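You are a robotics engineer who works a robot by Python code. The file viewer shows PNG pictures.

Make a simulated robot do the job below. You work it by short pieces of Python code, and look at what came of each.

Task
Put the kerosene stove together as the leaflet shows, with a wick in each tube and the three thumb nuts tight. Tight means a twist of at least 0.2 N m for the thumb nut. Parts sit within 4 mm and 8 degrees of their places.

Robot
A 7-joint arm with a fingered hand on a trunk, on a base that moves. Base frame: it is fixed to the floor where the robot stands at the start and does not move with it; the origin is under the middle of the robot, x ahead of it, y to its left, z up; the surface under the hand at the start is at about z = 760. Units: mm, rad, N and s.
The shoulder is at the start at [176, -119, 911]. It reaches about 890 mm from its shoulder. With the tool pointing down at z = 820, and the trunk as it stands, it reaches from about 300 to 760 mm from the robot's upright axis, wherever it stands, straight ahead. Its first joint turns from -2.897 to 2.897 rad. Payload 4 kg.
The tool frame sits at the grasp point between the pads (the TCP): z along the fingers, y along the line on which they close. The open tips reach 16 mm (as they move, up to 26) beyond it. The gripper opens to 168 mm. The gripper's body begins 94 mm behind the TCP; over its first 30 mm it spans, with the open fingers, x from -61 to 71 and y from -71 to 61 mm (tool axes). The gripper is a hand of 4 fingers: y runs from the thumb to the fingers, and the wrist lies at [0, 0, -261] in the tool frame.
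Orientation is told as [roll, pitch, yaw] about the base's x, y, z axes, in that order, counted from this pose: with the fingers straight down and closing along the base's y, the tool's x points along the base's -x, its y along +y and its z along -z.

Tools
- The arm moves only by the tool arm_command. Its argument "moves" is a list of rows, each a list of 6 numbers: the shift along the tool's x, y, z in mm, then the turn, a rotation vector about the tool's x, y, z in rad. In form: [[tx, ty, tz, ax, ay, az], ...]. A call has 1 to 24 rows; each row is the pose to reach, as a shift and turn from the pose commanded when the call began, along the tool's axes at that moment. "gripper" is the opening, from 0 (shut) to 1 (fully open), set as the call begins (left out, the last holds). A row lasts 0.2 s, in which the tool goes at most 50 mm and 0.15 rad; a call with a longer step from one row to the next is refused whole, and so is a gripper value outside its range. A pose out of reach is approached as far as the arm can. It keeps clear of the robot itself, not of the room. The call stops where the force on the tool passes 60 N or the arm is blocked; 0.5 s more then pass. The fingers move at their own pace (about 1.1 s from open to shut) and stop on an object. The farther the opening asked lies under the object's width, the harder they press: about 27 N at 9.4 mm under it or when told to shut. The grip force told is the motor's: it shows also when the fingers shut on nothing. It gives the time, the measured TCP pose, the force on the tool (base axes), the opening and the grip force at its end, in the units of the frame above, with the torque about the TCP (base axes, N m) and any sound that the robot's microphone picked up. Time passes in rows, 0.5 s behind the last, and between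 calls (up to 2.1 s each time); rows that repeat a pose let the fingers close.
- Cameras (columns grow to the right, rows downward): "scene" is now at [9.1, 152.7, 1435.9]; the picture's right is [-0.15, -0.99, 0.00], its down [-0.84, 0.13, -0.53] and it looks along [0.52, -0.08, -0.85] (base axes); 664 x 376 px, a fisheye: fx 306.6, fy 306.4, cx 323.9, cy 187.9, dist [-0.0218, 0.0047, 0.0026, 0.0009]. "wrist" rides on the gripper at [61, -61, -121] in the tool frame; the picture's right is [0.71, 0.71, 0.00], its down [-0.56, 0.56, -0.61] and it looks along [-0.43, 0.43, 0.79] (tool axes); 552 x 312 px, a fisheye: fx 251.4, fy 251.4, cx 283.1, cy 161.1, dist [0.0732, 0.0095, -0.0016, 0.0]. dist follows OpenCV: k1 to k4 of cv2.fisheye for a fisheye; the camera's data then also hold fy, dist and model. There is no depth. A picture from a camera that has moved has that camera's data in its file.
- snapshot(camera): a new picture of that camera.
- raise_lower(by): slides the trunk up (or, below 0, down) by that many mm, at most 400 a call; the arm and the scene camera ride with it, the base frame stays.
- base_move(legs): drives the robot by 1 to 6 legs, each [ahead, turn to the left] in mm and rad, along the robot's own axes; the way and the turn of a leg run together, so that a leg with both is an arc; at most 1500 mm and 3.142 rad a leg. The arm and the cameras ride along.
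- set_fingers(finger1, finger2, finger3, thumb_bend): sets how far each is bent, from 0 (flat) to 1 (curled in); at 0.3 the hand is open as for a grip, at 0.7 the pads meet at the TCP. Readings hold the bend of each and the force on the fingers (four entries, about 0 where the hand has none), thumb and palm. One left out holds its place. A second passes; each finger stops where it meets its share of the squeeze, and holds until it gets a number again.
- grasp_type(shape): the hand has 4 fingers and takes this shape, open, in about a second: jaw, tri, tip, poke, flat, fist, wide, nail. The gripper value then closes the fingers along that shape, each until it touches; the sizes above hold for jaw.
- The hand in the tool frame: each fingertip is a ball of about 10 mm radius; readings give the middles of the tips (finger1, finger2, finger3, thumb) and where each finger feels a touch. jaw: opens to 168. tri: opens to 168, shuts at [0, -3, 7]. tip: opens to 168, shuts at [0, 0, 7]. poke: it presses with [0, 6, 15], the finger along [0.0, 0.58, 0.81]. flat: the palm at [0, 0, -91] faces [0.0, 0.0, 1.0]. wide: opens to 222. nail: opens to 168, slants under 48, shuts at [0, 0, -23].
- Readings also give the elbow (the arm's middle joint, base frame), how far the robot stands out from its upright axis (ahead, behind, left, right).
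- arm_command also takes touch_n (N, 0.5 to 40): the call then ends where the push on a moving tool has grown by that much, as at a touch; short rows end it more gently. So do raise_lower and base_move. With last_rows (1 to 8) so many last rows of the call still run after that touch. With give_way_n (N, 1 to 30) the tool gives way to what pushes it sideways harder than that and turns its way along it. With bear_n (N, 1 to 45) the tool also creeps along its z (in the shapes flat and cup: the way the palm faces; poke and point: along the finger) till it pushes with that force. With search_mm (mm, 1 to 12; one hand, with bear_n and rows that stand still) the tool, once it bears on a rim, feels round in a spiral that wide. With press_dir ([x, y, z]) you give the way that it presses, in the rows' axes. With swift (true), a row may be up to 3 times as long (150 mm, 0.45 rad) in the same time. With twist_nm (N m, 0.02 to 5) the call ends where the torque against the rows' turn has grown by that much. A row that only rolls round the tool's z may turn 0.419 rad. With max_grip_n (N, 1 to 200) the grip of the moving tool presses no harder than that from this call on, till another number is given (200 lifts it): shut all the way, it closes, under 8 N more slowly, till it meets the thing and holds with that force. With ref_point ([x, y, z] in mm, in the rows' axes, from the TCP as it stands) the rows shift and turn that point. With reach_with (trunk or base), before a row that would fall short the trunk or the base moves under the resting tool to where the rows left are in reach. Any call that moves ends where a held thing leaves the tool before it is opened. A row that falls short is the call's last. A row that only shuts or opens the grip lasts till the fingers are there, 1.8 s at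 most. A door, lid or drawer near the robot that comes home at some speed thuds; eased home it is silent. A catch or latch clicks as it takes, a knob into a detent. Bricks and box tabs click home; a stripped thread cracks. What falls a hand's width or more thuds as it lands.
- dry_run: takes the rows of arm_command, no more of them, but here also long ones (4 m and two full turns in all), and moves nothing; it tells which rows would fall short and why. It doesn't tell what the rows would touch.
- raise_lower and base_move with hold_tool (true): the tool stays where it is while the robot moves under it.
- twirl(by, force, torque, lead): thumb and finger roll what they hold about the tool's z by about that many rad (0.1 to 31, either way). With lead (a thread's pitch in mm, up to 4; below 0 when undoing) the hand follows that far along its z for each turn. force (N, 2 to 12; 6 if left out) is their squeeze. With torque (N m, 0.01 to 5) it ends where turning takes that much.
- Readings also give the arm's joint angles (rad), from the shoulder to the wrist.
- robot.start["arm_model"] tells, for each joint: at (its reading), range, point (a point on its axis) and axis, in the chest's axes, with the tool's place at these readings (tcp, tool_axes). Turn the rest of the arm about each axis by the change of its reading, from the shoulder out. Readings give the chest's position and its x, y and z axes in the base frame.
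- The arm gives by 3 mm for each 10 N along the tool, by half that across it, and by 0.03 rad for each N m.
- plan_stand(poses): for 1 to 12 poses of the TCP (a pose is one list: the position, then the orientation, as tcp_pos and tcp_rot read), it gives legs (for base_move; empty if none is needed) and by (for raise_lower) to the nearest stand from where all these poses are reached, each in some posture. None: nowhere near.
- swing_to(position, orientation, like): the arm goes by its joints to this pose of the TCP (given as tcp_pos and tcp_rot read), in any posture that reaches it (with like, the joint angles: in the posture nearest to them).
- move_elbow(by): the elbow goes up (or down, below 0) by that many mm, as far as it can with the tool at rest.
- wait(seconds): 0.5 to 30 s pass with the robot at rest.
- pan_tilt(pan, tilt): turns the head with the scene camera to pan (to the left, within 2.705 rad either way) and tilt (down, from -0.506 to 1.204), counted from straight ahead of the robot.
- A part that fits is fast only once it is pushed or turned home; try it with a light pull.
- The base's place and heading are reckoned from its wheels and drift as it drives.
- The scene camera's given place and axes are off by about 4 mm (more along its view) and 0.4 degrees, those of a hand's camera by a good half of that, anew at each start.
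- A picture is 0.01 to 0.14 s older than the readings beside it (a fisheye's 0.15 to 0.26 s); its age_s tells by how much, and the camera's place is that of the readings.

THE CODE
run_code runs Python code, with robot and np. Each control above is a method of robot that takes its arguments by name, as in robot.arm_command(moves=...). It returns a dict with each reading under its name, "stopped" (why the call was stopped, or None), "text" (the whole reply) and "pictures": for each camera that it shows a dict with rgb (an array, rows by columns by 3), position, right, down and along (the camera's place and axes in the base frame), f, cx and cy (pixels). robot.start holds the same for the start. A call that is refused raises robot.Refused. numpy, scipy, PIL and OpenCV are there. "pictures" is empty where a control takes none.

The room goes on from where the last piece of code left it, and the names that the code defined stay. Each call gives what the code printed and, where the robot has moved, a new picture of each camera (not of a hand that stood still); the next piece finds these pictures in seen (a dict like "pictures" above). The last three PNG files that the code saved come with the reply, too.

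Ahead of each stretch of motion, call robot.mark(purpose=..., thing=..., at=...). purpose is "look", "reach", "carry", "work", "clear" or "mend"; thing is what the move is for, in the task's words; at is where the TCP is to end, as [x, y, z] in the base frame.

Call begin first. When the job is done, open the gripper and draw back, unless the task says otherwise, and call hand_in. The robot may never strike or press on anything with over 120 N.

Request:
begin()

```text
The code runs in /workdir/runs/start0.
time_s: 0.0
tcp_pos: [424.4, -111.8, 1119.5]
tcp_rot: [0.001, 0.0, 0.0]
force: [-0.3, 0.0, -0.4]
ft_torque: [0.01, 0.0, 0.01]
gripper_width: 167.8
finger_force: 0.1
shape: jaw
bend: [0.3, 0.3, 0.3, 0.3]
finger forces: [0.1, 0.1, 0.0, 0.0, 0.0, 0.0]
fingertips: [[93.7, 0.9, 7.1], [0.1, 93.0, 7.4], [-92.7, -0.2, 7.2], [0.3, -93.1, 7.2]]
joint angles: [0.796, -0.826, -0.182, 1.431, 0.0, 1.892, -1.543]
elbow: [166.2, -121.1, 1254.1]
trunk travel left (down, up): [-475.0, 115.0]
robot x, y, heading: [-0.7, 4.6, 0.001]
stands out: [529.0, 255.0, 267.0, 267.0]
chest position: [-0.9, 0.2, 992.0]
chest axes: [[1.0, 0.0, 0.0], [0.0, 1.0, 0.0], [0.0, 0.0, 1.0]]
head pan, tilt: [-0.148, 1.012]
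at 0 s; pictures: scene, wrist
```

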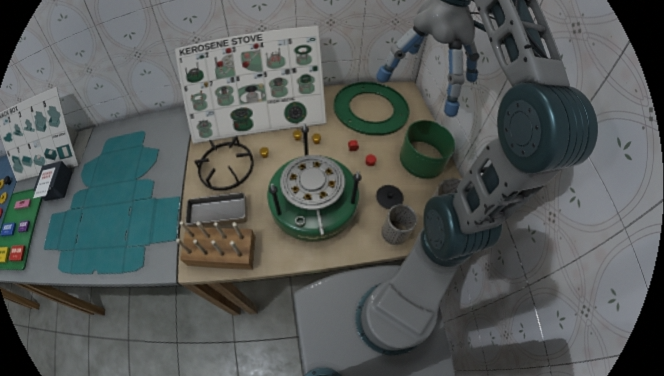

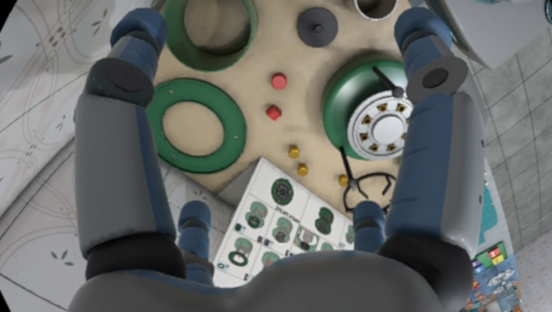

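```python
from PIL import Image
import cv2, json
print(robot.start.keys())
print(robot.start['arm_model'])
for k,p in robot.start['pictures'].items():
    print(k,{a:(b if a!='rgb' else b.shape) for a,b in p.items()})
def up(img,box,s,name):
    x0,y0,x1,y1=box
    im=cv2.resize(img[y0:y1,x0:x1],None,fx=s,fy=s,interpolation=cv2.INTER_CUBIC)
    Image.fromarray(im).save(name)
sc=robot.start['pictures']['scene']['rgb']
up(sc,(165,15,340,150),7,'a.png')
up(sc,(165,70,475,290),4,'b.png')
up(robot.start['pictures']['wrist']['rgb'],(130,0,440,312),4,'c.png')
```

```text
dict_keys(['stopped', 'text', 'time_s', 'tcp_pos', 'tcp_rot', 'force', 'ft_torque', 'gripper_width', 'finger_force', 'shape', 'bend', 'finger forces', 'fingertips', 'joint angles', 'elbow', 'trunk travel left (down, up)', 'robot x, y, heading', 'stands out', 'chest position', 'chest axes', 'head pan, tilt', 'pictures', 'arm_model'])
{'at': [0.79587, -0.82502, -0.18134, 1.43134, 0.00035, 1.89159, -1.542], 'range': [[-2.86234, 2.86234], [-2.35619, 2.35619], [-1.46608, 2.05949], [0.03491, 2.56563], [-1.46608, 1.46608], [-2.00713, 2.00713], [-3.00197, 3.00197]], 'point': [[60.0, 0.0, -159.7], [176.1, -118.6, -79.7], [176.1, -118.6, 0.1], [164.2, -118.9, 264.5], [353.5, -113.4, 365.3], [424.6, -111.3, 388.9], [424.6, -111.3, 318.9]], 'axis': [[0.0, 0.0, -1.0], [0.0, 0.0, -1.0], [-0.0292, 0.9996, 0.0], [-0.0292, 0.9996, 0.0], [0.3151, 0.0092, -0.949], [-0.0289, 0.9996, 0.0001], [0.0, 0.0001, -1.0]], 'slides': [False, False, False, False, False, False, False], 'tcp': [424.6, -111.3, 128.1], 'tool_axes': [[-1.0, -0.0001, 0.0], [-0.0001, 1.0, 0.0001], [0.0, 0.0001, -1.0]]}
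scene {'position': array([   9.1,  152.7, 1435.9]), 'right': array([-0.1478, -0.989 ,  0.    ]), 'down': array([-0.8391,  0.1254, -0.5293]), 'along': array([ 0.5234, -0.0782, -0.8485]), 'f': 306.6, 'cx': 323.9, 'cy': 187.9, 'fy': 306.4, 'dist': array([-0.0218,  0.0047,  0.0026,  0.0009]), 'model': 'fisheye', 'age_s': 0.18, 'rgb': (376, 664, 3)}
wrist {'position': array([ 363.6, -172. , 1240.2]), 'right': array([-0.7078,  0.7064, -0.001 ]), 'down': array([0.5563, 0.5583, 0.6155]), 'along': array([ 0.4353,  0.4351, -0.7882]), 'f': 251.4, 'cx': 283.1, 'cy': 161.1, 'fy': 251.4, 'dist': array([ 0.0732,  0.0095, -0.0016,  0.    ]), 'model': 'fisheye', 'age_s': 0.216, 'rgb': (312, 552, 3)}
at 0 s; pictures: a.png, b.png, c.png
```

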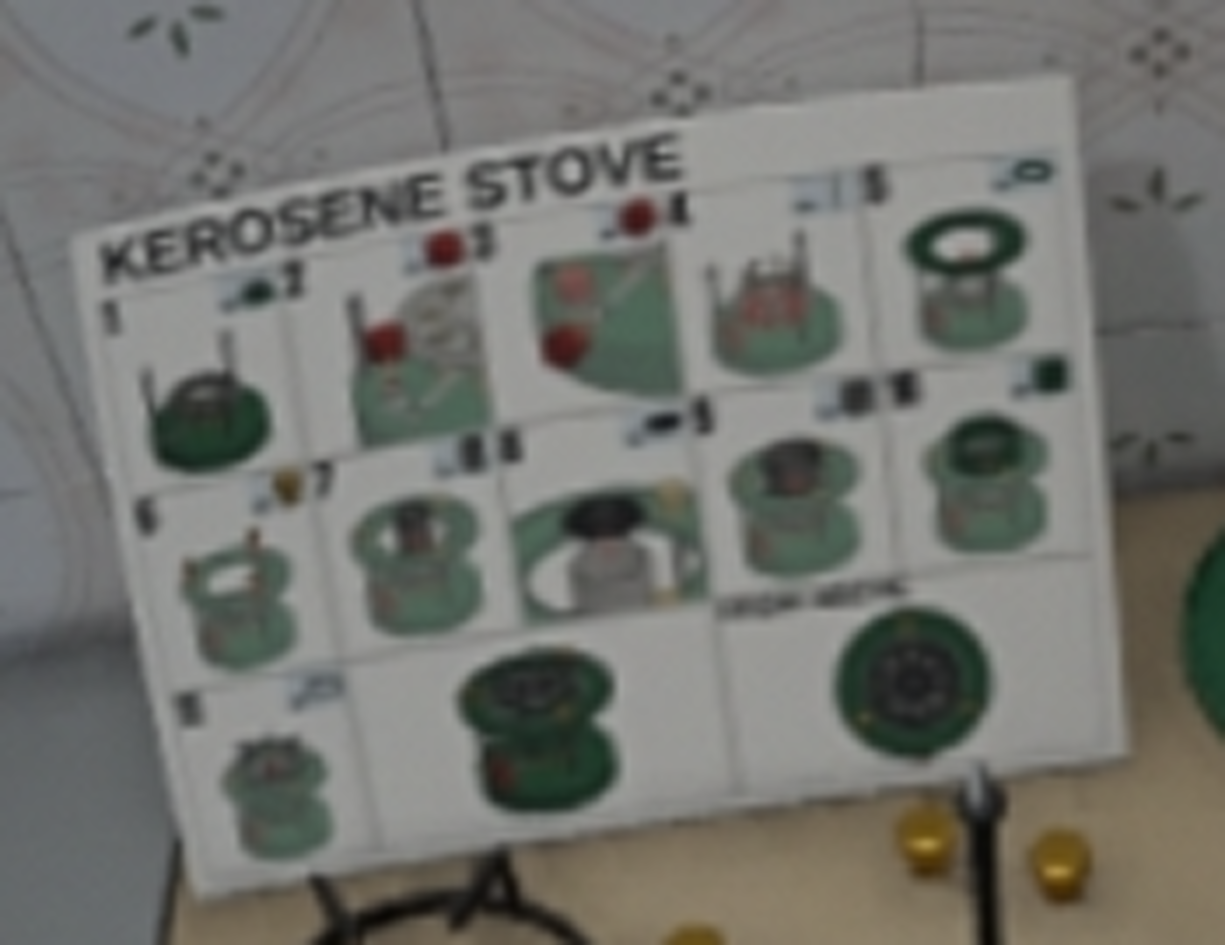

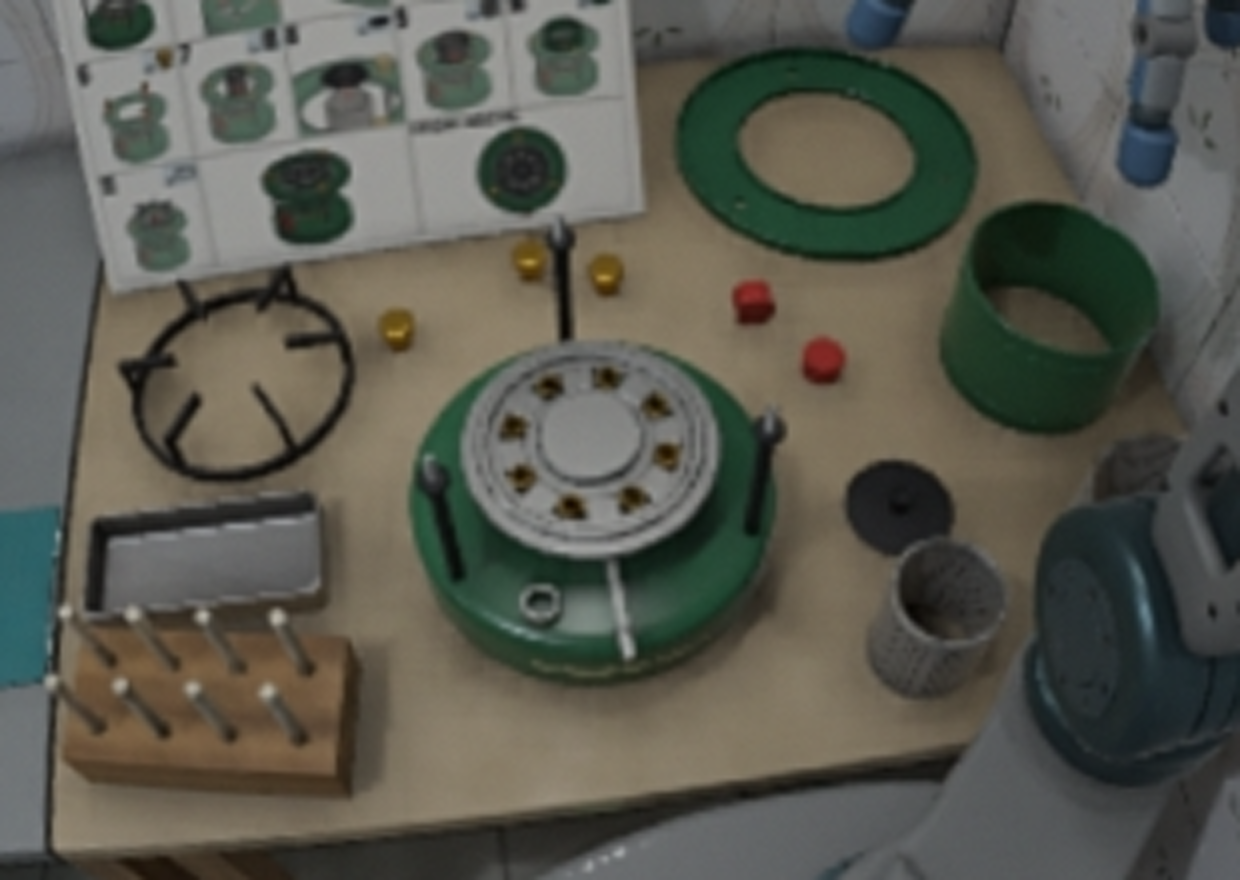

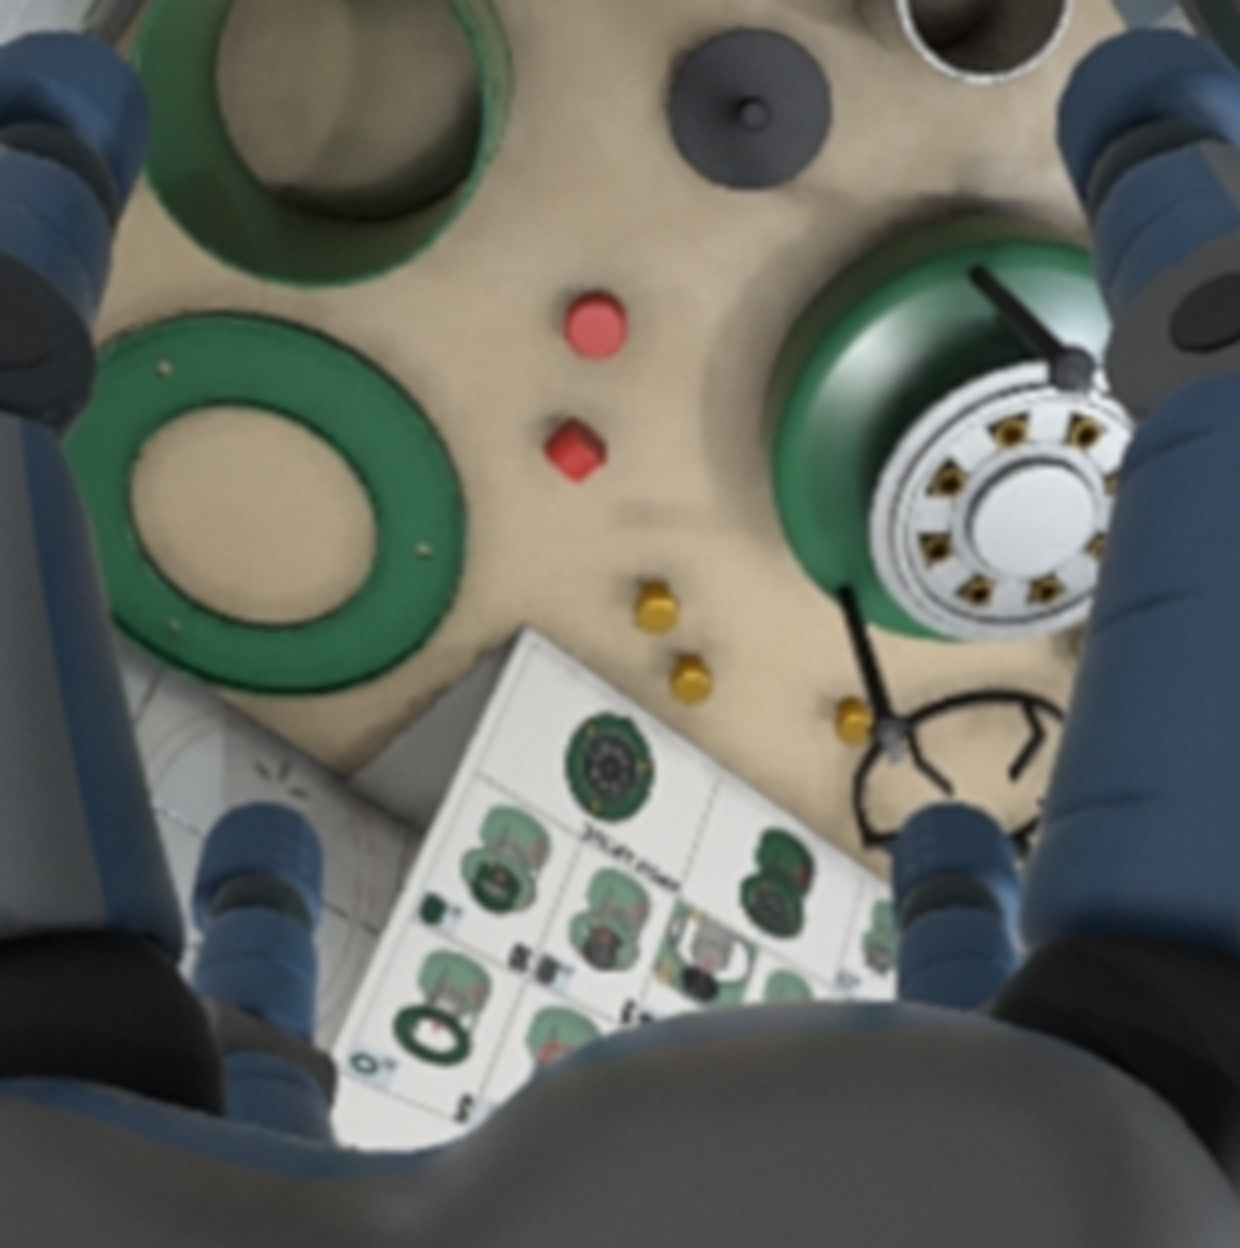

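```python
from scipy.spatial.transform import Rotation as Rot
from scipy.optimize import least_squares
def snap(cam,n=8):
    ims=[];
    for i in range(n):
        r=robot.snapshot(camera=cam); p=r['pictures'][cam]; ims.append(p['rgb'].astype(np.float32))
    p=dict(p); p['f32']=np.mean(ims,0); p['rgb']=np.clip(p['f32']+.5,0,255).astype(np.uint8); p['cam']=cam
    return p
def KD(p): return np.array([[p['f'],0,p['cx']],[0,p['fy'],p['cy']],[0,0,1.]]),np.array(p['dist'],float)
def CR(p): return np.array([p['right'],p['down'],p['along']]).T
def proj(p,P):
    P=np.asarray(P,float); sh=P.shape[:-1]; Q=(P.reshape(-1,3)-p['position'])@CR(p)
    r=np.hypot(Q[:,0],Q[:,1]); th=np.arctan2(r,Q[:,2]); k=p['dist']
    td=th*(1+k[0]*th**2+k[1]*th**4+k[2]*th**6+k[3]*th**8); s=td/np.maximum(r,1e-9)
    return np.stack([p['cx']+p['f']*Q[:,0]*s,p['cy']+p['fy']*Q[:,1]*s],-1).reshape(sh+(2,))
def ray(p,uv):
    uv=np.asarray(uv,float); sh=uv.shape[:-1]; uv=uv.reshape(-1,2)
    x=(uv[:,0]-p['cx'])/p['f']; y=(uv[:,1]-p['cy'])/p['fy']; td=np.hypot(x,y); th=td.copy(); k=p['dist']
    for i in range(12):
        f=th*(1+k[0]*th**2+k[1]*th**4+k[2]*th**6+k[3]*th**8)-td
        th-=f/(1+3*k[0]*th**2+5*k[1]*th**4+7*k[2]*th**6+9*k[3]*th**8)
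    s=np.sin(th)/np.maximum(td,1e-9)
    d=np.stack([x*s,y*s,np.cos(th)],-1)@CR(p).T
    d/=np.linalg.norm(d,axis=1,keepdims=True)
    return d.reshape(sh+(3,))
def onz(p,uv,z):
    d=ray(p,uv); t=(z-p['position'][2])/d[...,2]; return p['position']+d*t[...,None]
def tri(obs):
    A=np.zeros((3,3));b=np.zeros(3)
    for p,uv in obs:
        d=ray(p,uv); M=np.eye(3)-np.outer(d,d); A+=M; b+=M@p['position']
    X=np.linalg.solve(A,b); return X,[np.round(proj(p,X)-uv,2) for p,uv in obs]
def crop(p,box,s,name,pts=None,gain=1.0,grid=True,gamma=1.0):
    x0,y0,x1,y1=box; img=p['f32'] if 'f32' in p else p['rgb'].astype(np.float32)
    im=cv2.resize(img[y0:y1,x0:x1],None,fx=s,fy=s,interpolation=cv2.INTER_LANCZOS4)
    im=np.clip(255*(np.clip(im*gain,0,255)/255)**gamma,0,255).astype(np.uint8).copy()
    f=lambda u,v:(int(round((u-x0+.5)*s-.5)),int(round((v-y0+.5)*s-.5)))
    if grid:
        st=10 if s>=5 else 20
        for u in range((x0//st+1)*st,x1,st):
            a=f(u,y0)[0]; cv2.line(im,(a,0),(a,8),(255,255,0),1); cv2.putText(im,str(u),(a-12,20),0,0.4,(255,255,0),1)
        for v in range((y0//st+1)*st,y1,st):
            a=f(x0,v)[1]; cv2.line(im,(0,a),(8,a),(255,255,0),1); cv2.putText(im,str(v),(10,a+4),0,0.4,(255,255,0),1)
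    if pts is not None:
        for q in np.reshape(pts,(-1,2)): cv2.circle(im,f(*q),1,(255,0,255),-1)
    Image.fromarray(im).save(name)
np.set_printoptions(precision=2,suppress=True,linewidth=150)
S0=snap('scene',24); W0=snap('wrist',12)
crop(S0,(168,18,338,148),8,'a.png',gain=1.4,grid=False)
crop(S0,(255,115,385,250),9,'b.png',gain=1.3)
crop(S0,(325,70,475,255),7,'c.png',gain=1.3)
```

```text
at 0 s; pictures: a.png, b.png, c.png
```

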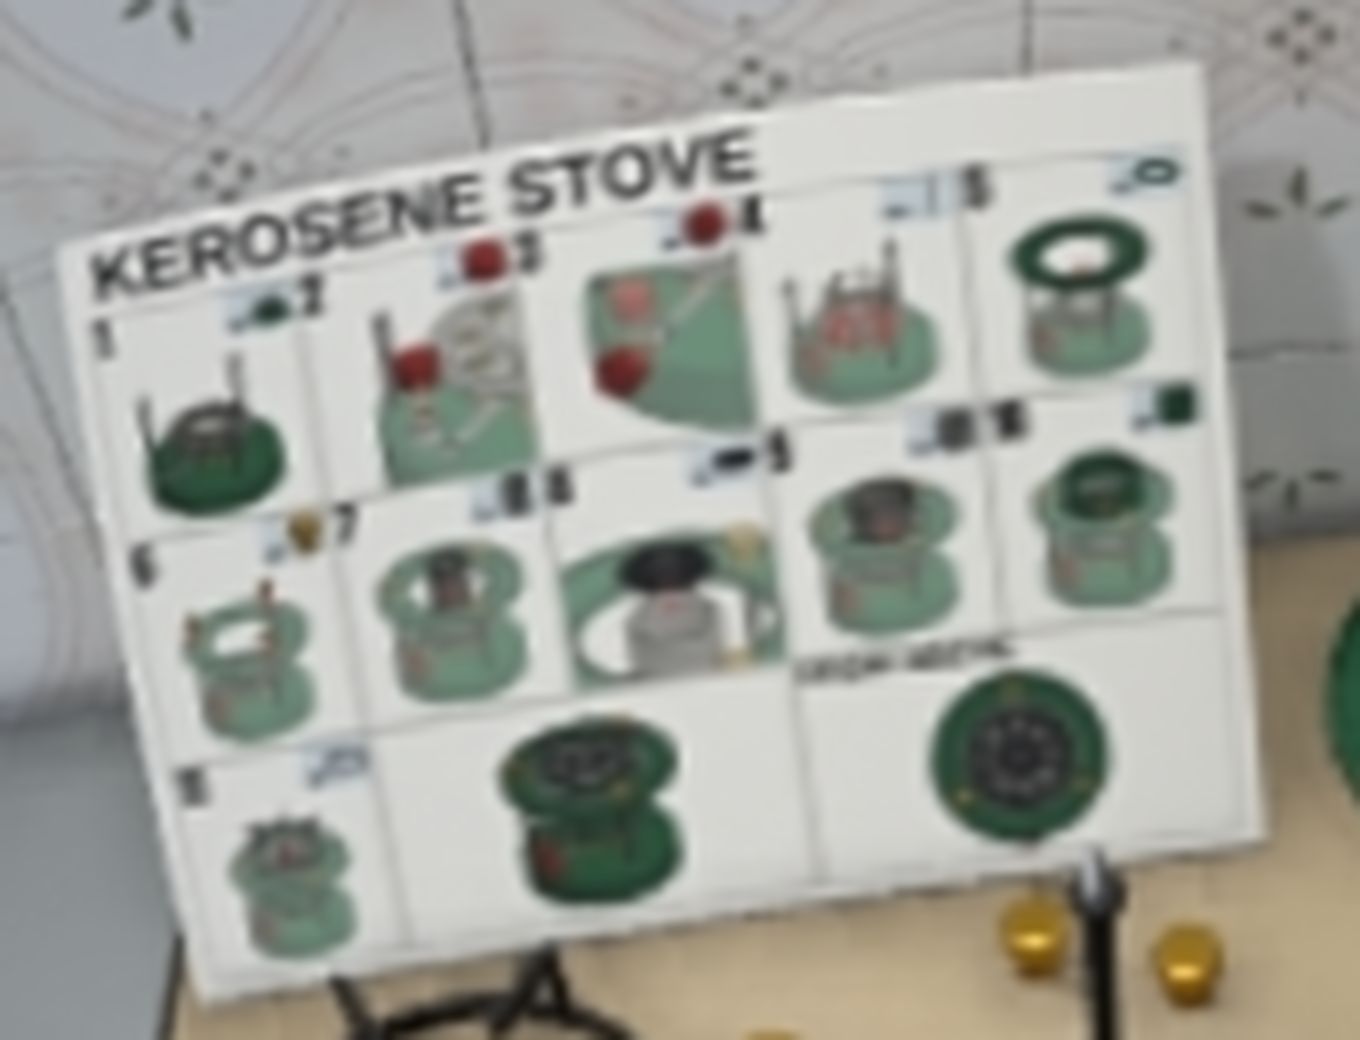

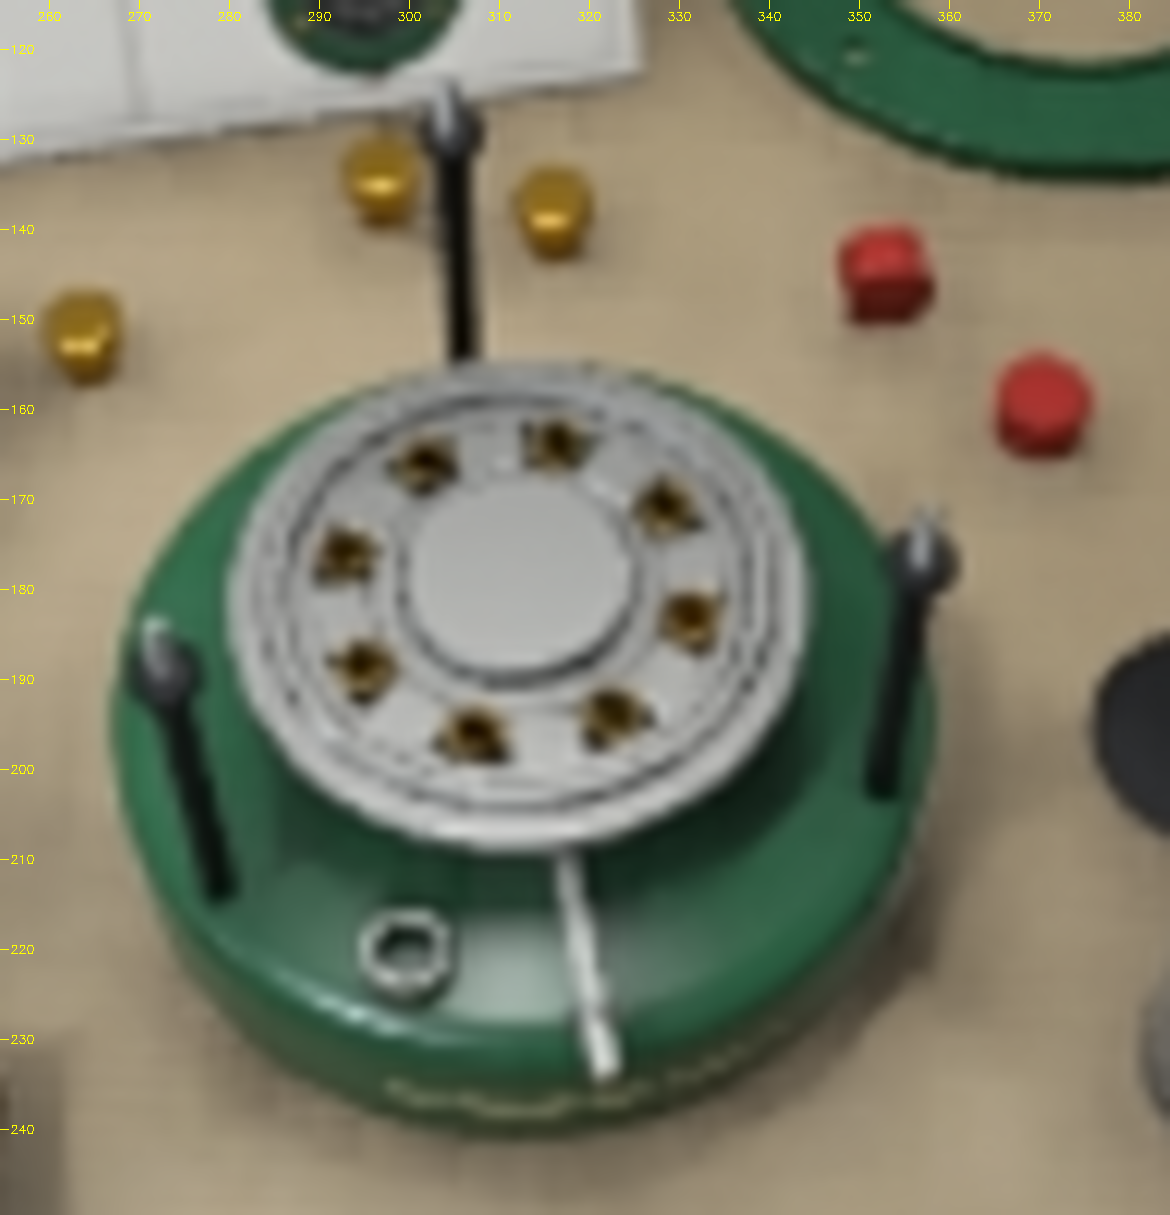

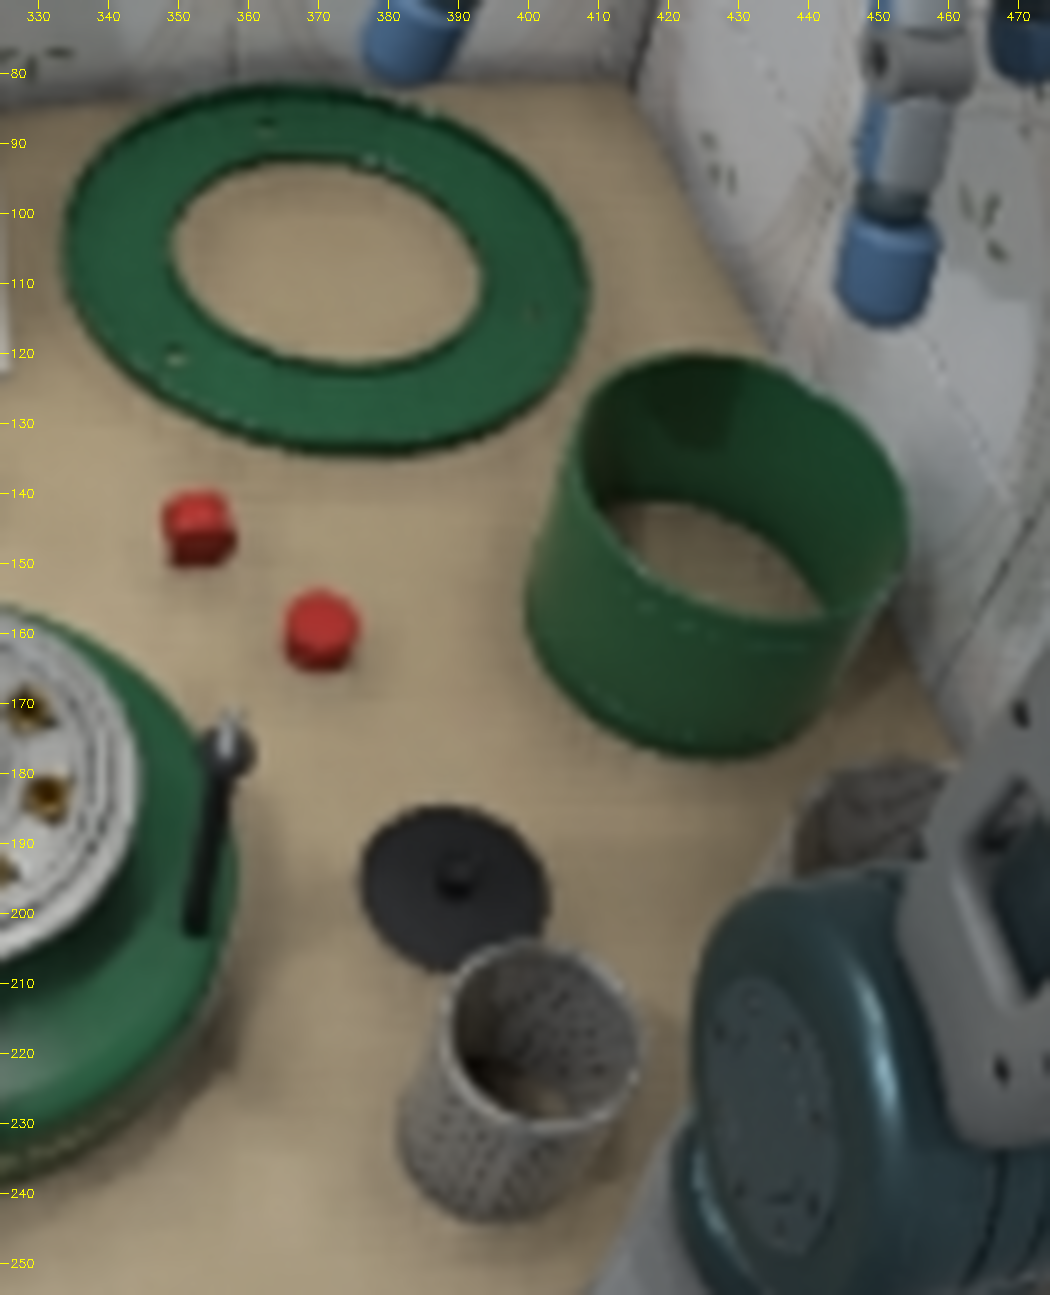

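```python
def ortho(p,z,xr,yr,s,name=None,gain=1.2,st=20,pts=None):
    # picture: up = +x, left = +y
    xs=np.arange(xr[1],xr[0],-1/s); ys=np.arange(yr[1],yr[0],-1/s)
    X,Y=np.meshgrid(xs,ys,indexing='ij'); uv=proj(p,np.stack([X,Y,np.full_like(X,z)],-1)).astype(np.float32)
    img=p['f32'] if 'f32' in p else p['rgb'].astype(np.float32)
    im=np.clip(cv2.remap(img,uv[...,0],uv[...,1],cv2.INTER_CUBIC)*gain,0,255).astype(np.uint8)
    for x in range(int(np.ceil(xr[0]/st))*st,int(xr[1]),st):
        a=int((xr[1]-x)*s); cv2.line(im,(0,a),(8,a),(255,255,0),1); cv2.putText(im,str(x),(10,a+4),0,0.4,(255,255,0),1)
        for y in range(int(np.ceil(yr[0]/st))*st,int(yr[1]),st):
            cv2.circle(im,(int((yr[1]-y)*s),a),1,(0,255,255),-1)
    for y in range(int(np.ceil(yr[0]/st))*st,int(yr[1]),st):
        a=int((yr[1]-y)*s); cv2.line(im,(a,0),(a,8),(255,255,0),1); cv2.putText(im,str(y),(a-12,20),0,0.4,(255,255,0),1)
    if pts is not None:
        for q in np.reshape(pts,(-1,np.shape(pts)[-1])): cv2.circle(im,(int(round((yr[1]-q[1])*s)),int(round((xr[1]-q[0])*s))),1,(255,0,255),-1)
    if name: Image.fromarray(im).save(name)
    return im
ortho(S0,760,(200,820),(-330,520),1.6,'a.png',st=50)
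crop(S0,(170,130,280,280),8,'b.png',gain=1.3)
crop(W0,(140,0,420,240),5,'c.png')
```

```text
at 0 s; pictures: a.png, b.png, c.png
```

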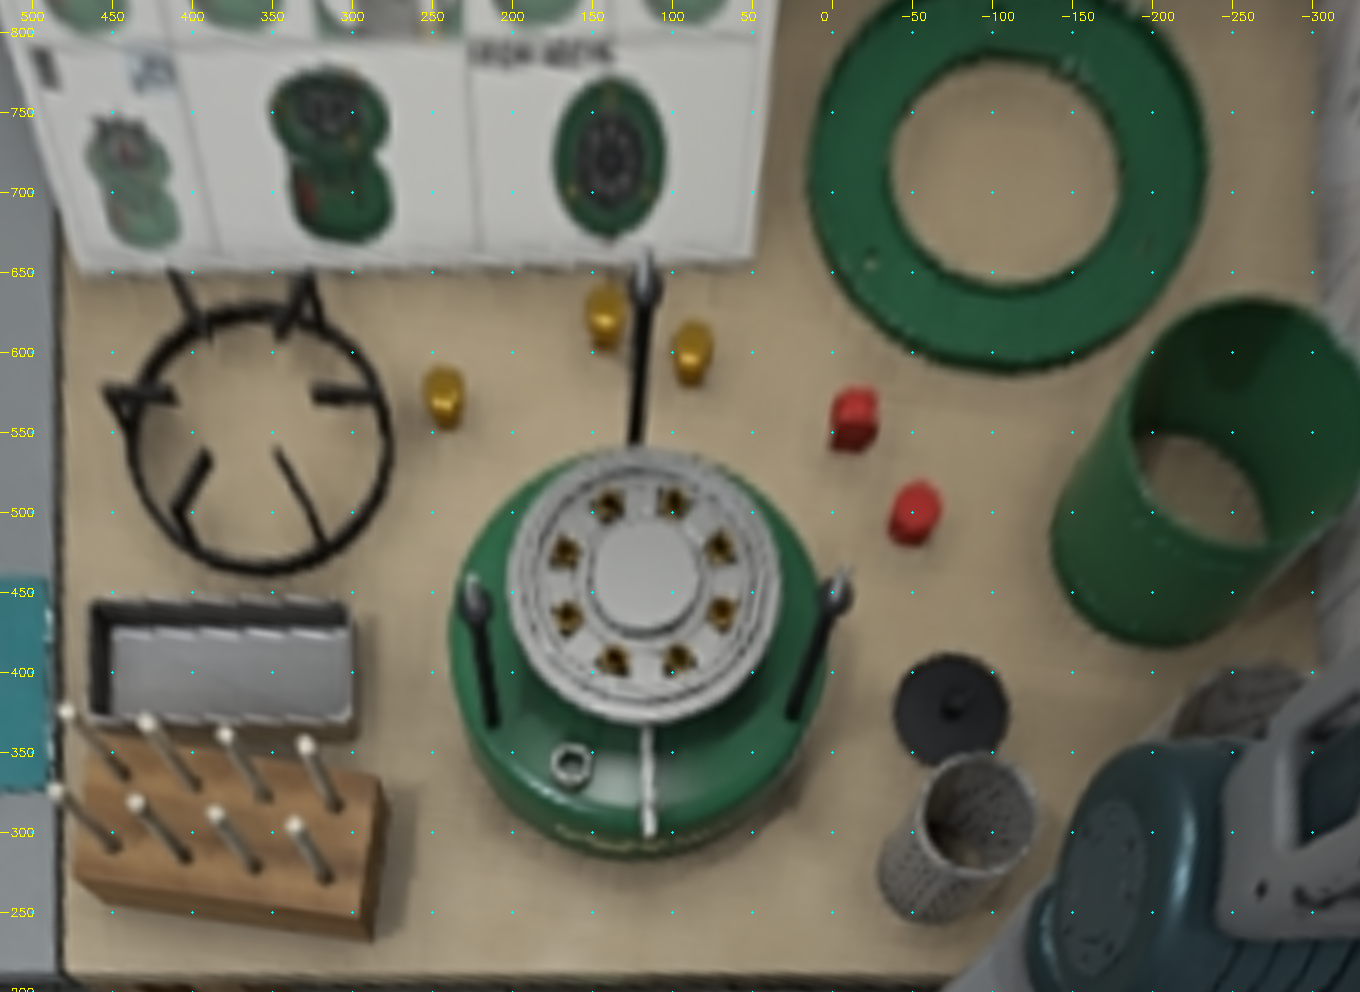

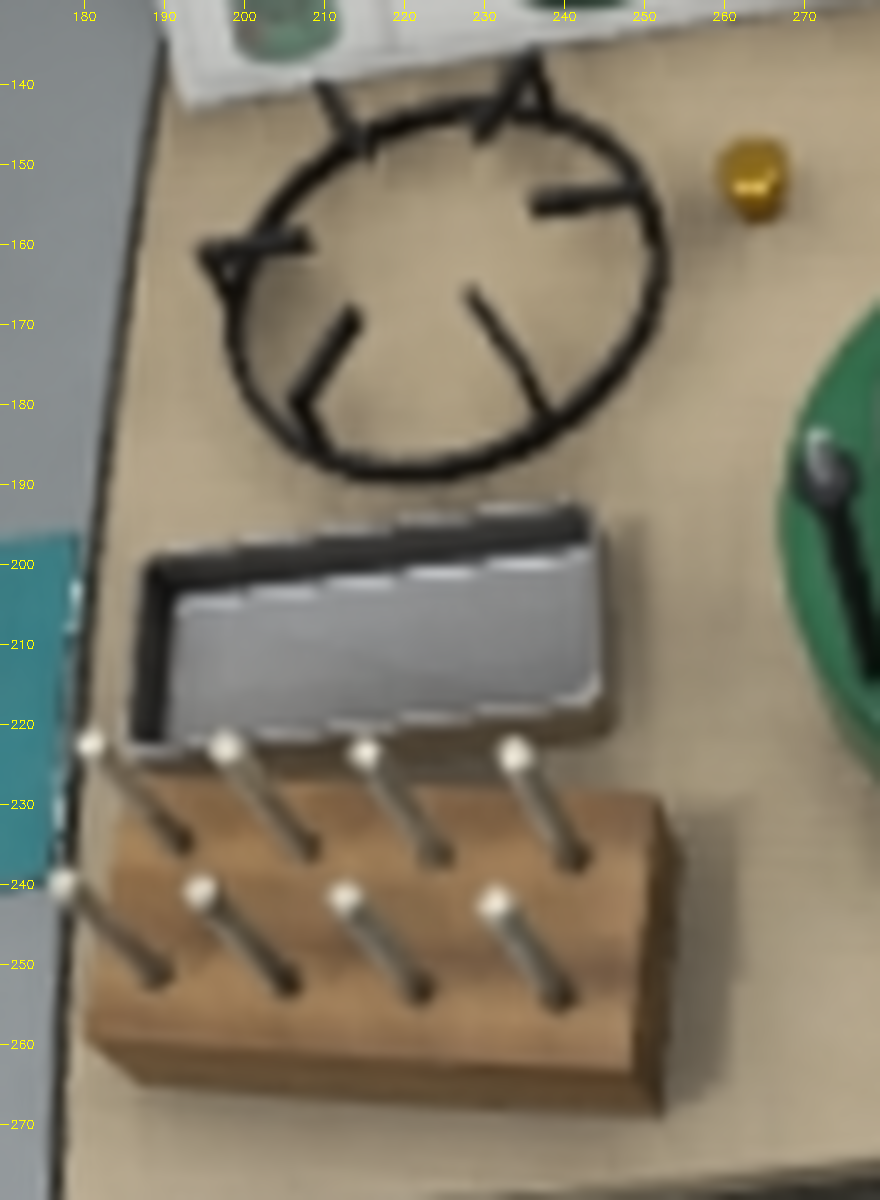

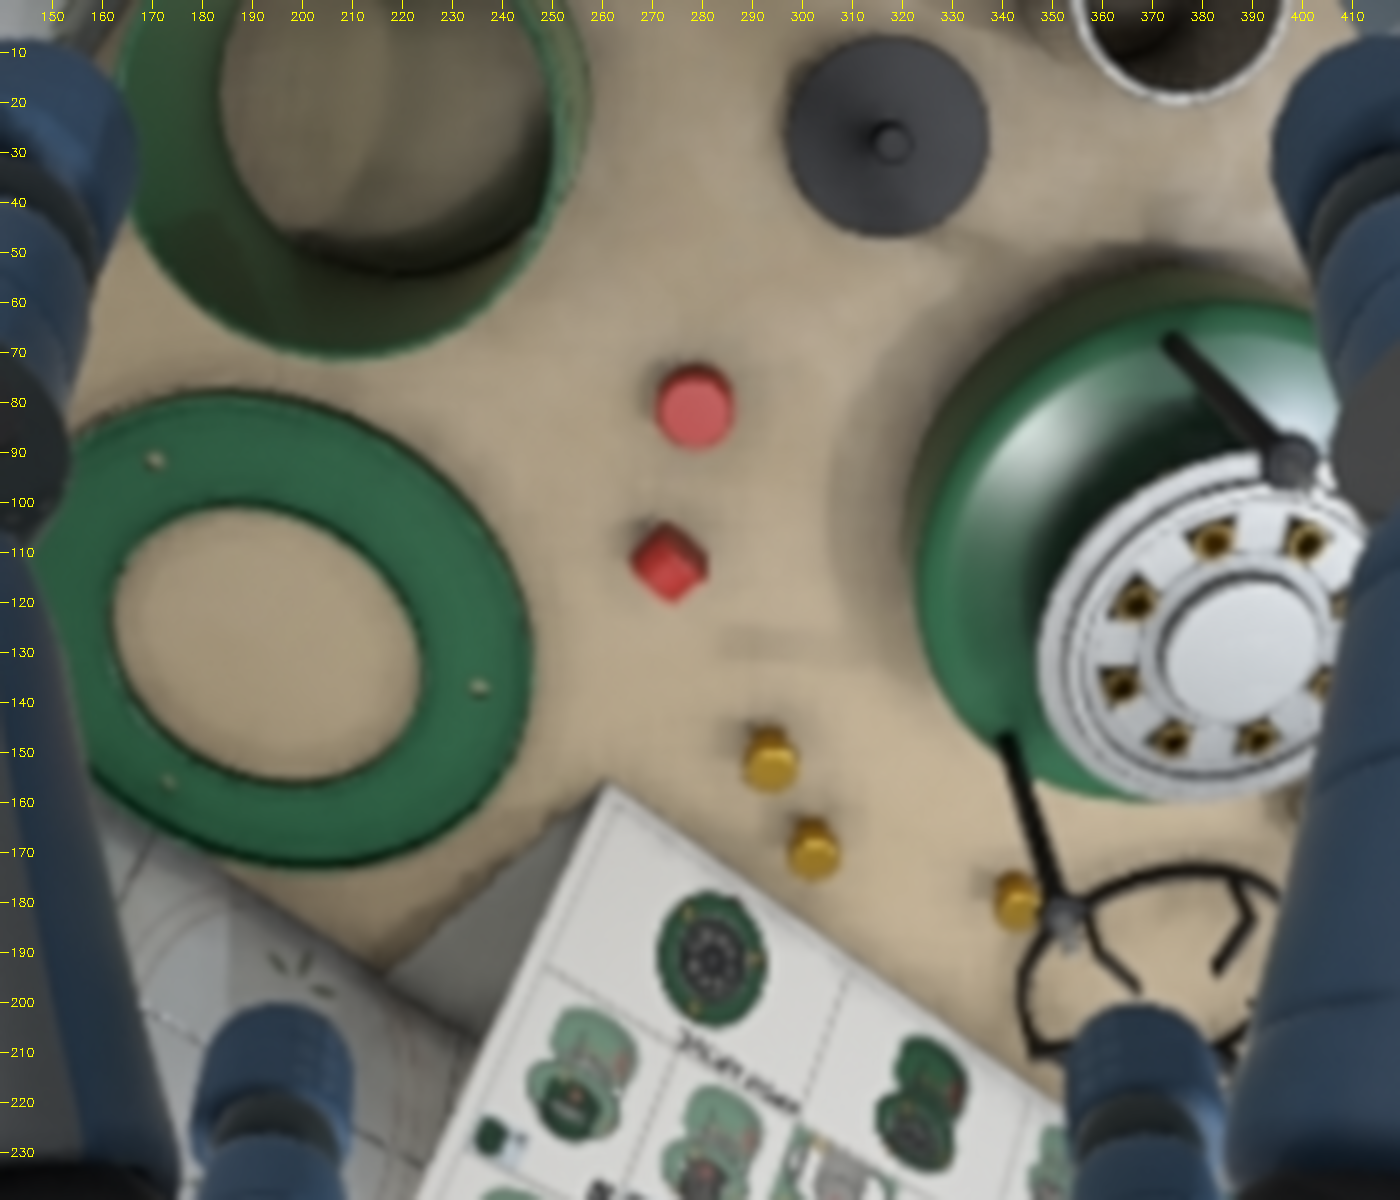

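```python
F={'cap':((370.4,158.8),(278.4,82.0)),'nutB':((316.0,136.4),(293.8,153.0)),'nutA':((296.7,133.2),(302.2,170.8)),'nutC':((263.6,150.2),(343,180.6)),
'spreadknob':((390.0,194.1),(318.0,28.2)),'h1':((349.6,120.7),(235.4,136.8)),'h2':((400.7,114.3),(170.6,91.4)),'h3':((362.4,87.7),(173.2,155.6)),
'burner':((312.3,178.8),(388.2,130)),'postR':((357.0,177.1),(397.6,92.2)),'postF':((304.6,129),(352.6,183.2)),'knob':((352.6,144.5),(273.2,112.3)),
'postRfoot':((352.4,202.6),(374,67.6)),'leafcorner':((326,122.6),(261.2,155.4)),'tubeR':((331,182.8),(382.3,108.2)),'tubeR2':((328.2,170.7),(366.8,120.5))}
for k,(a,b) in F.items():
    X,e=tri([(S0,a),(W0,b)]); print(k,X,e)
print(robot.start['text'])
print([m for m in dir(robot) if not m.startswith('_')])
```

```text
cap [496.47 -53.1  762.84] [array([0.82, 0.87]), array([-0.13,  1.63])]
nutB [589.12  87.42 775.15] [array([0.51, 0.85]), array([-0.22,  1.17])]
nutA [611.83 141.31 773.86] [array([0.4 , 0.75]), array([-0.2 ,  0.95])]
nutC [559.91 239.03 776.34] [array([0.64, 1.15]), array([-0.29,  1.37])]
spreadknob [371.4  -77.05 771.12] [array([1.69, 1.23]), array([-0.08,  3.  ])]
h1 [666.69 -28.18 746.06] [array([0.33, 0.55]), array([-0.14,  0.8 ])]
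h2 [ 681.87 -207.36  739.3 ] [array([0.73, 0.87]), array([-0.09,  1.63])]
h3 [ 835.18 -110.3   736.91] [array([0.18, 0.43]), array([-0.14,  0.57])]
burner [387.43 121.16 864.09] [array([0.55, 0.73]), array([-0.19,  1.06])]
postR [340.07  33.35 920.68] [array([0.93, 0.97]), array([-0.3 ,  1.87])]
postF [487.78 125.26 922.75] [array([0.15, 0.31]), array([-0.08,  0.39])]
knob [552.44 -13.71 764.12] [array([0.79, 1.02]), array([-0.21,  1.68])]
postRfoot [340.69  32.73 811.58] [array([1.33, 1.21]), array([-0.28,  2.32])]
leafcorner [659.12  47.8  755.21] [array([0.4 , 0.73]), array([-0.19,  0.99])]
tubeR [373.01  80.11 858.79] [array([0.95, 1.08]), array([-0.29,  1.79])]
tubeR2 [407.65  81.36 857.83] [array([0.76, 0.96]), array([-0.25,  1.52])]
time_s: 0.0
tcp_pos: [424.4, -111.8, 1119.5]
tcp_rot: [0.001, 0.0, 0.0]
force: [-0.3, 0.0, -0.4]
ft_torque: [0.01, 0.0, 0.01]
gripper_width: 167.8
finger_force: 0.1
shape: jaw
bend: [0.3, 0.3, 0.3, 0.3]
finger forces: [0.1, 0.1, 0.0, 0.0, 0.0, 0.0]
fingertips: [[93.7, 0.9, 7.1], [0.1, 93.0, 7.4], [-92.7, -0.2, 7.2], [0.3, -93.1, 7.2]]
joint angles: [0.796, -0.826, -0.182, 1.431, 0.0, 1.892, -1.543]
elbow: [166.2, -121.1, 1254.1]
trunk travel left (down, up): [-475.0, 115.0]
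robot x, y, heading: [-0.7, 4.6, 0.001]
stands out: [529.0, 255.0, 267.0, 267.0]
chest position: [-0.9, 0.2, 992.0]
chest axes: [[1.0, 0.0, 0.0], [0.0, 1.0, 0.0], [0.0, 0.0, 1.0]]
head pan, tilt: [-0.148, 1.012]
['Refused', 'start']
at 0 s; pictures: none, as the robot has not moved
```

```python
LOG=[]
def show(r,keys=('stopped','time_s','tcp_pos','tcp_rot','force','ft_torque','gripper_width','finger_force','bend','finger forces','fingertips','joint angles','elbow','chest position')):
    for k in keys:
        if k in r: print(k,r[k],end='; ')
    print()
    ex=[k for k in r if k not in robot.start and k not in keys]
    for k in ex: print('  ',k,r[k])
robot.mark(purpose='reach',thing='filler cap',at=[496,-53,780])
r=robot.grasp_type(shape='tip'); print(r['text'])
S1=snap('scene',8); W1=snap('wrist',8)
crop(S1,(360,0,520,130),7,'a.png',gain=1.3)
crop(W1,(0,0,552,312),2.5,'b.png',grid=False)
```

```text
time_s: 0.9
tcp_pos: [424.4, -111.9, 1119.5]
tcp_rot: [0.001, 0.0, 0.0]
force: [-0.2, -0.1, 1.3]
ft_torque: [-0.02, 0.0, 0.01]
gripper_width: 167.8
finger_force: 0.0
shape: tip
bend: [0.09, 0.3, 0.09, 0.3]
finger forces: [0.0, 0.1, 0.0, 0.1, 0.0, 0.1]
fingertips: [[120.5, 0.5, -8.2], [0.1, 93.0, 7.4], [-119.7, -0.6, -9.2], [0.3, -93.1, 7.2]]
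joint angles: [0.796, -0.826, -0.182, 1.431, 0.0, 1.892, -1.543]
elbow: [166.2, -121.1, 1254.1]
trunk travel left (down, up): [-475.0, 115.0]
robot x, y, heading: [-0.7, 4.6, 0.001]
stands out: [558.0, 255.0, 267.0, 267.0]
chest position: [-0.9, 0.2, 992.0]
chest axes: [[1.0, 0.0, 0.0], [0.0, 1.0, 0.0], [0.0, 0.0, 1.0]]
head pan, tilt: [-0.148, 1.012]
at 1 s; pictures: scene, wrist, a.png, b.png
```

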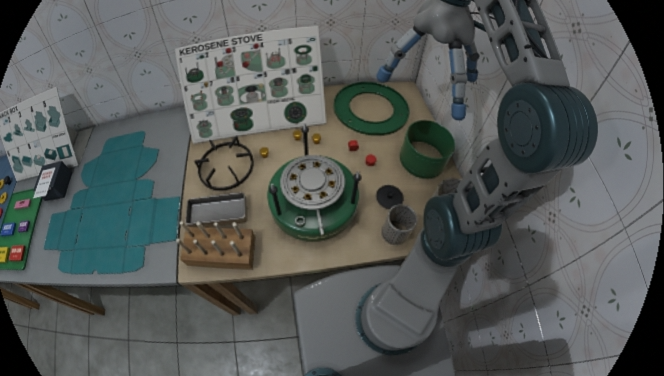

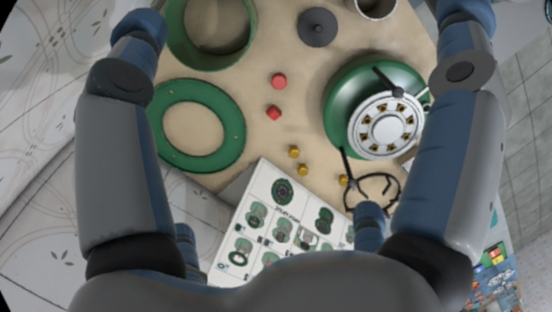

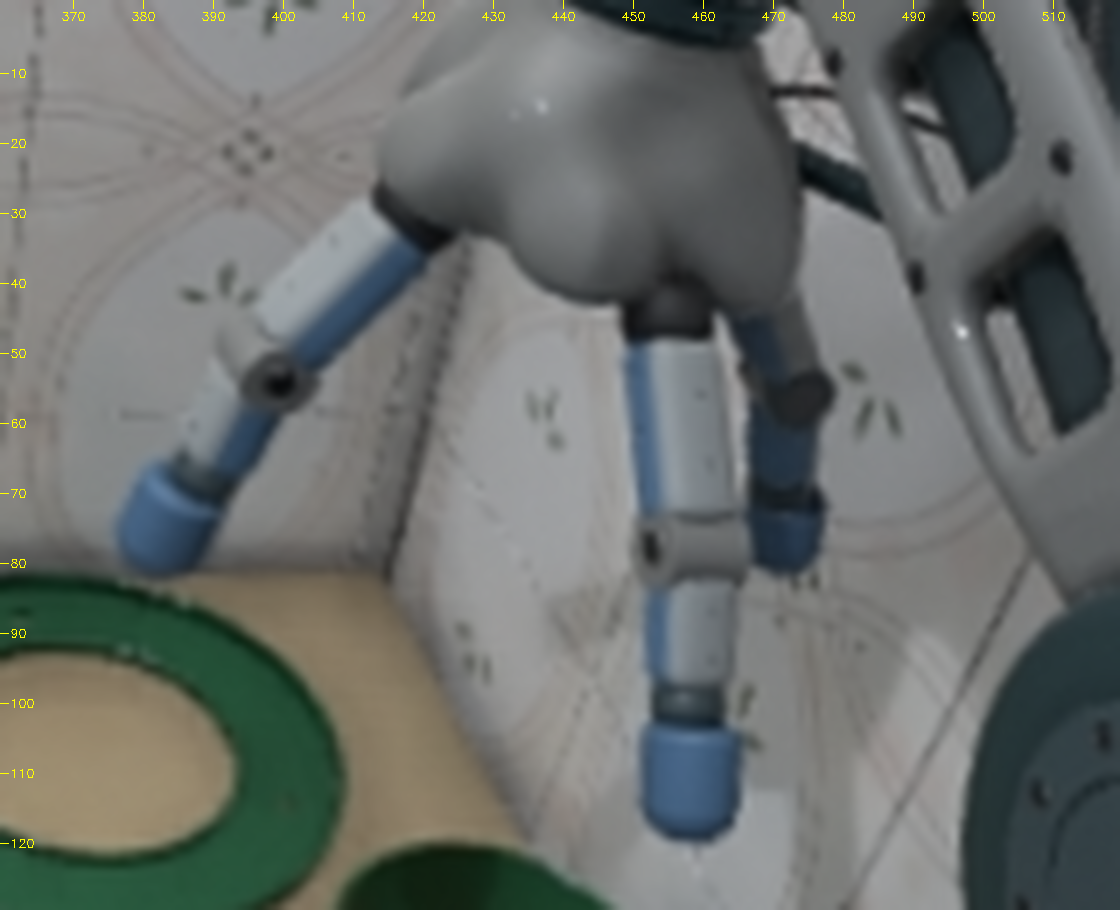

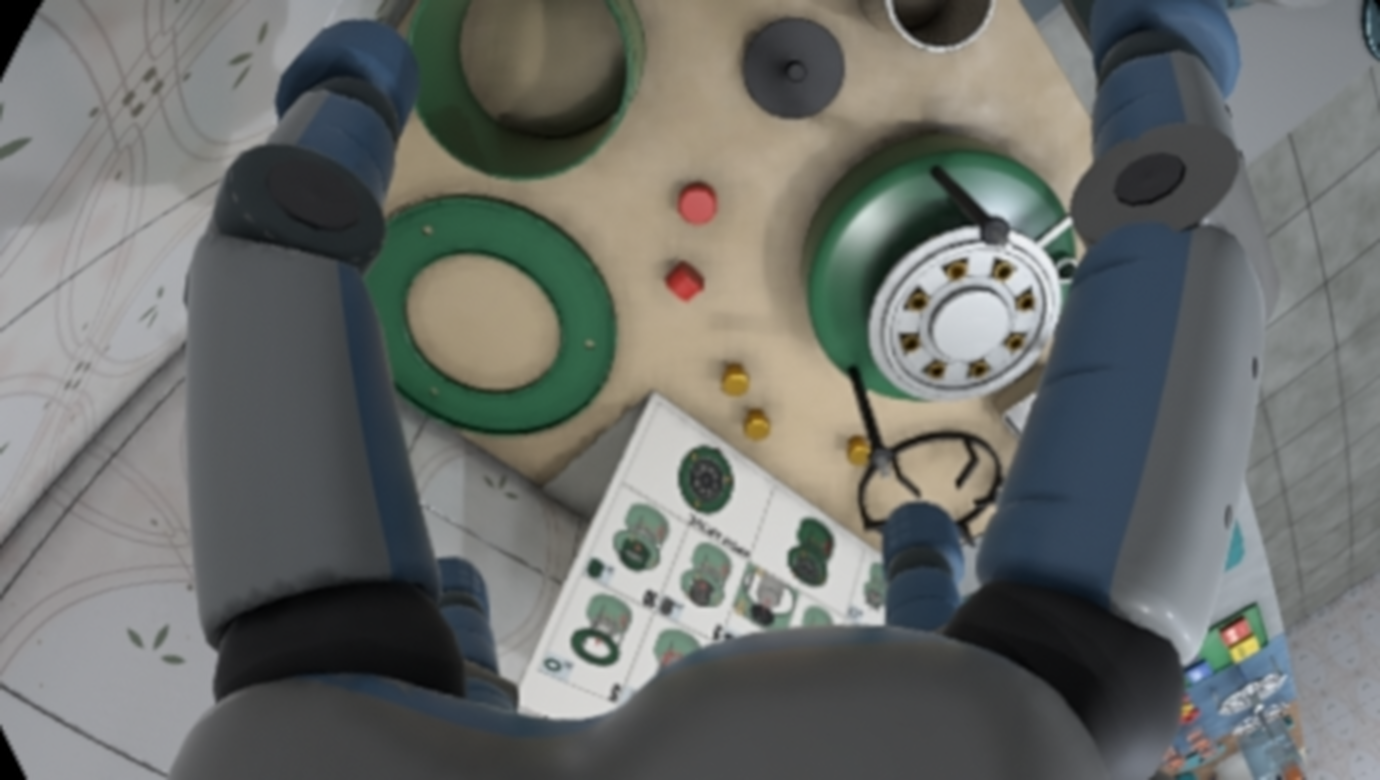

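```python
W1=snap('wrist',16)
crop(W1,(330,55,450,195),10,'a.png')
crop(S1 if False else S0,(275,150,365,245),13,'b.png',gain=1.2)
print(W1['position'],W1['along'])
```

```text
[ 363.6 -172.1 1240.2] [ 0.44  0.44 -0.79]
at 1 s; pictures: a.png, b.png
```

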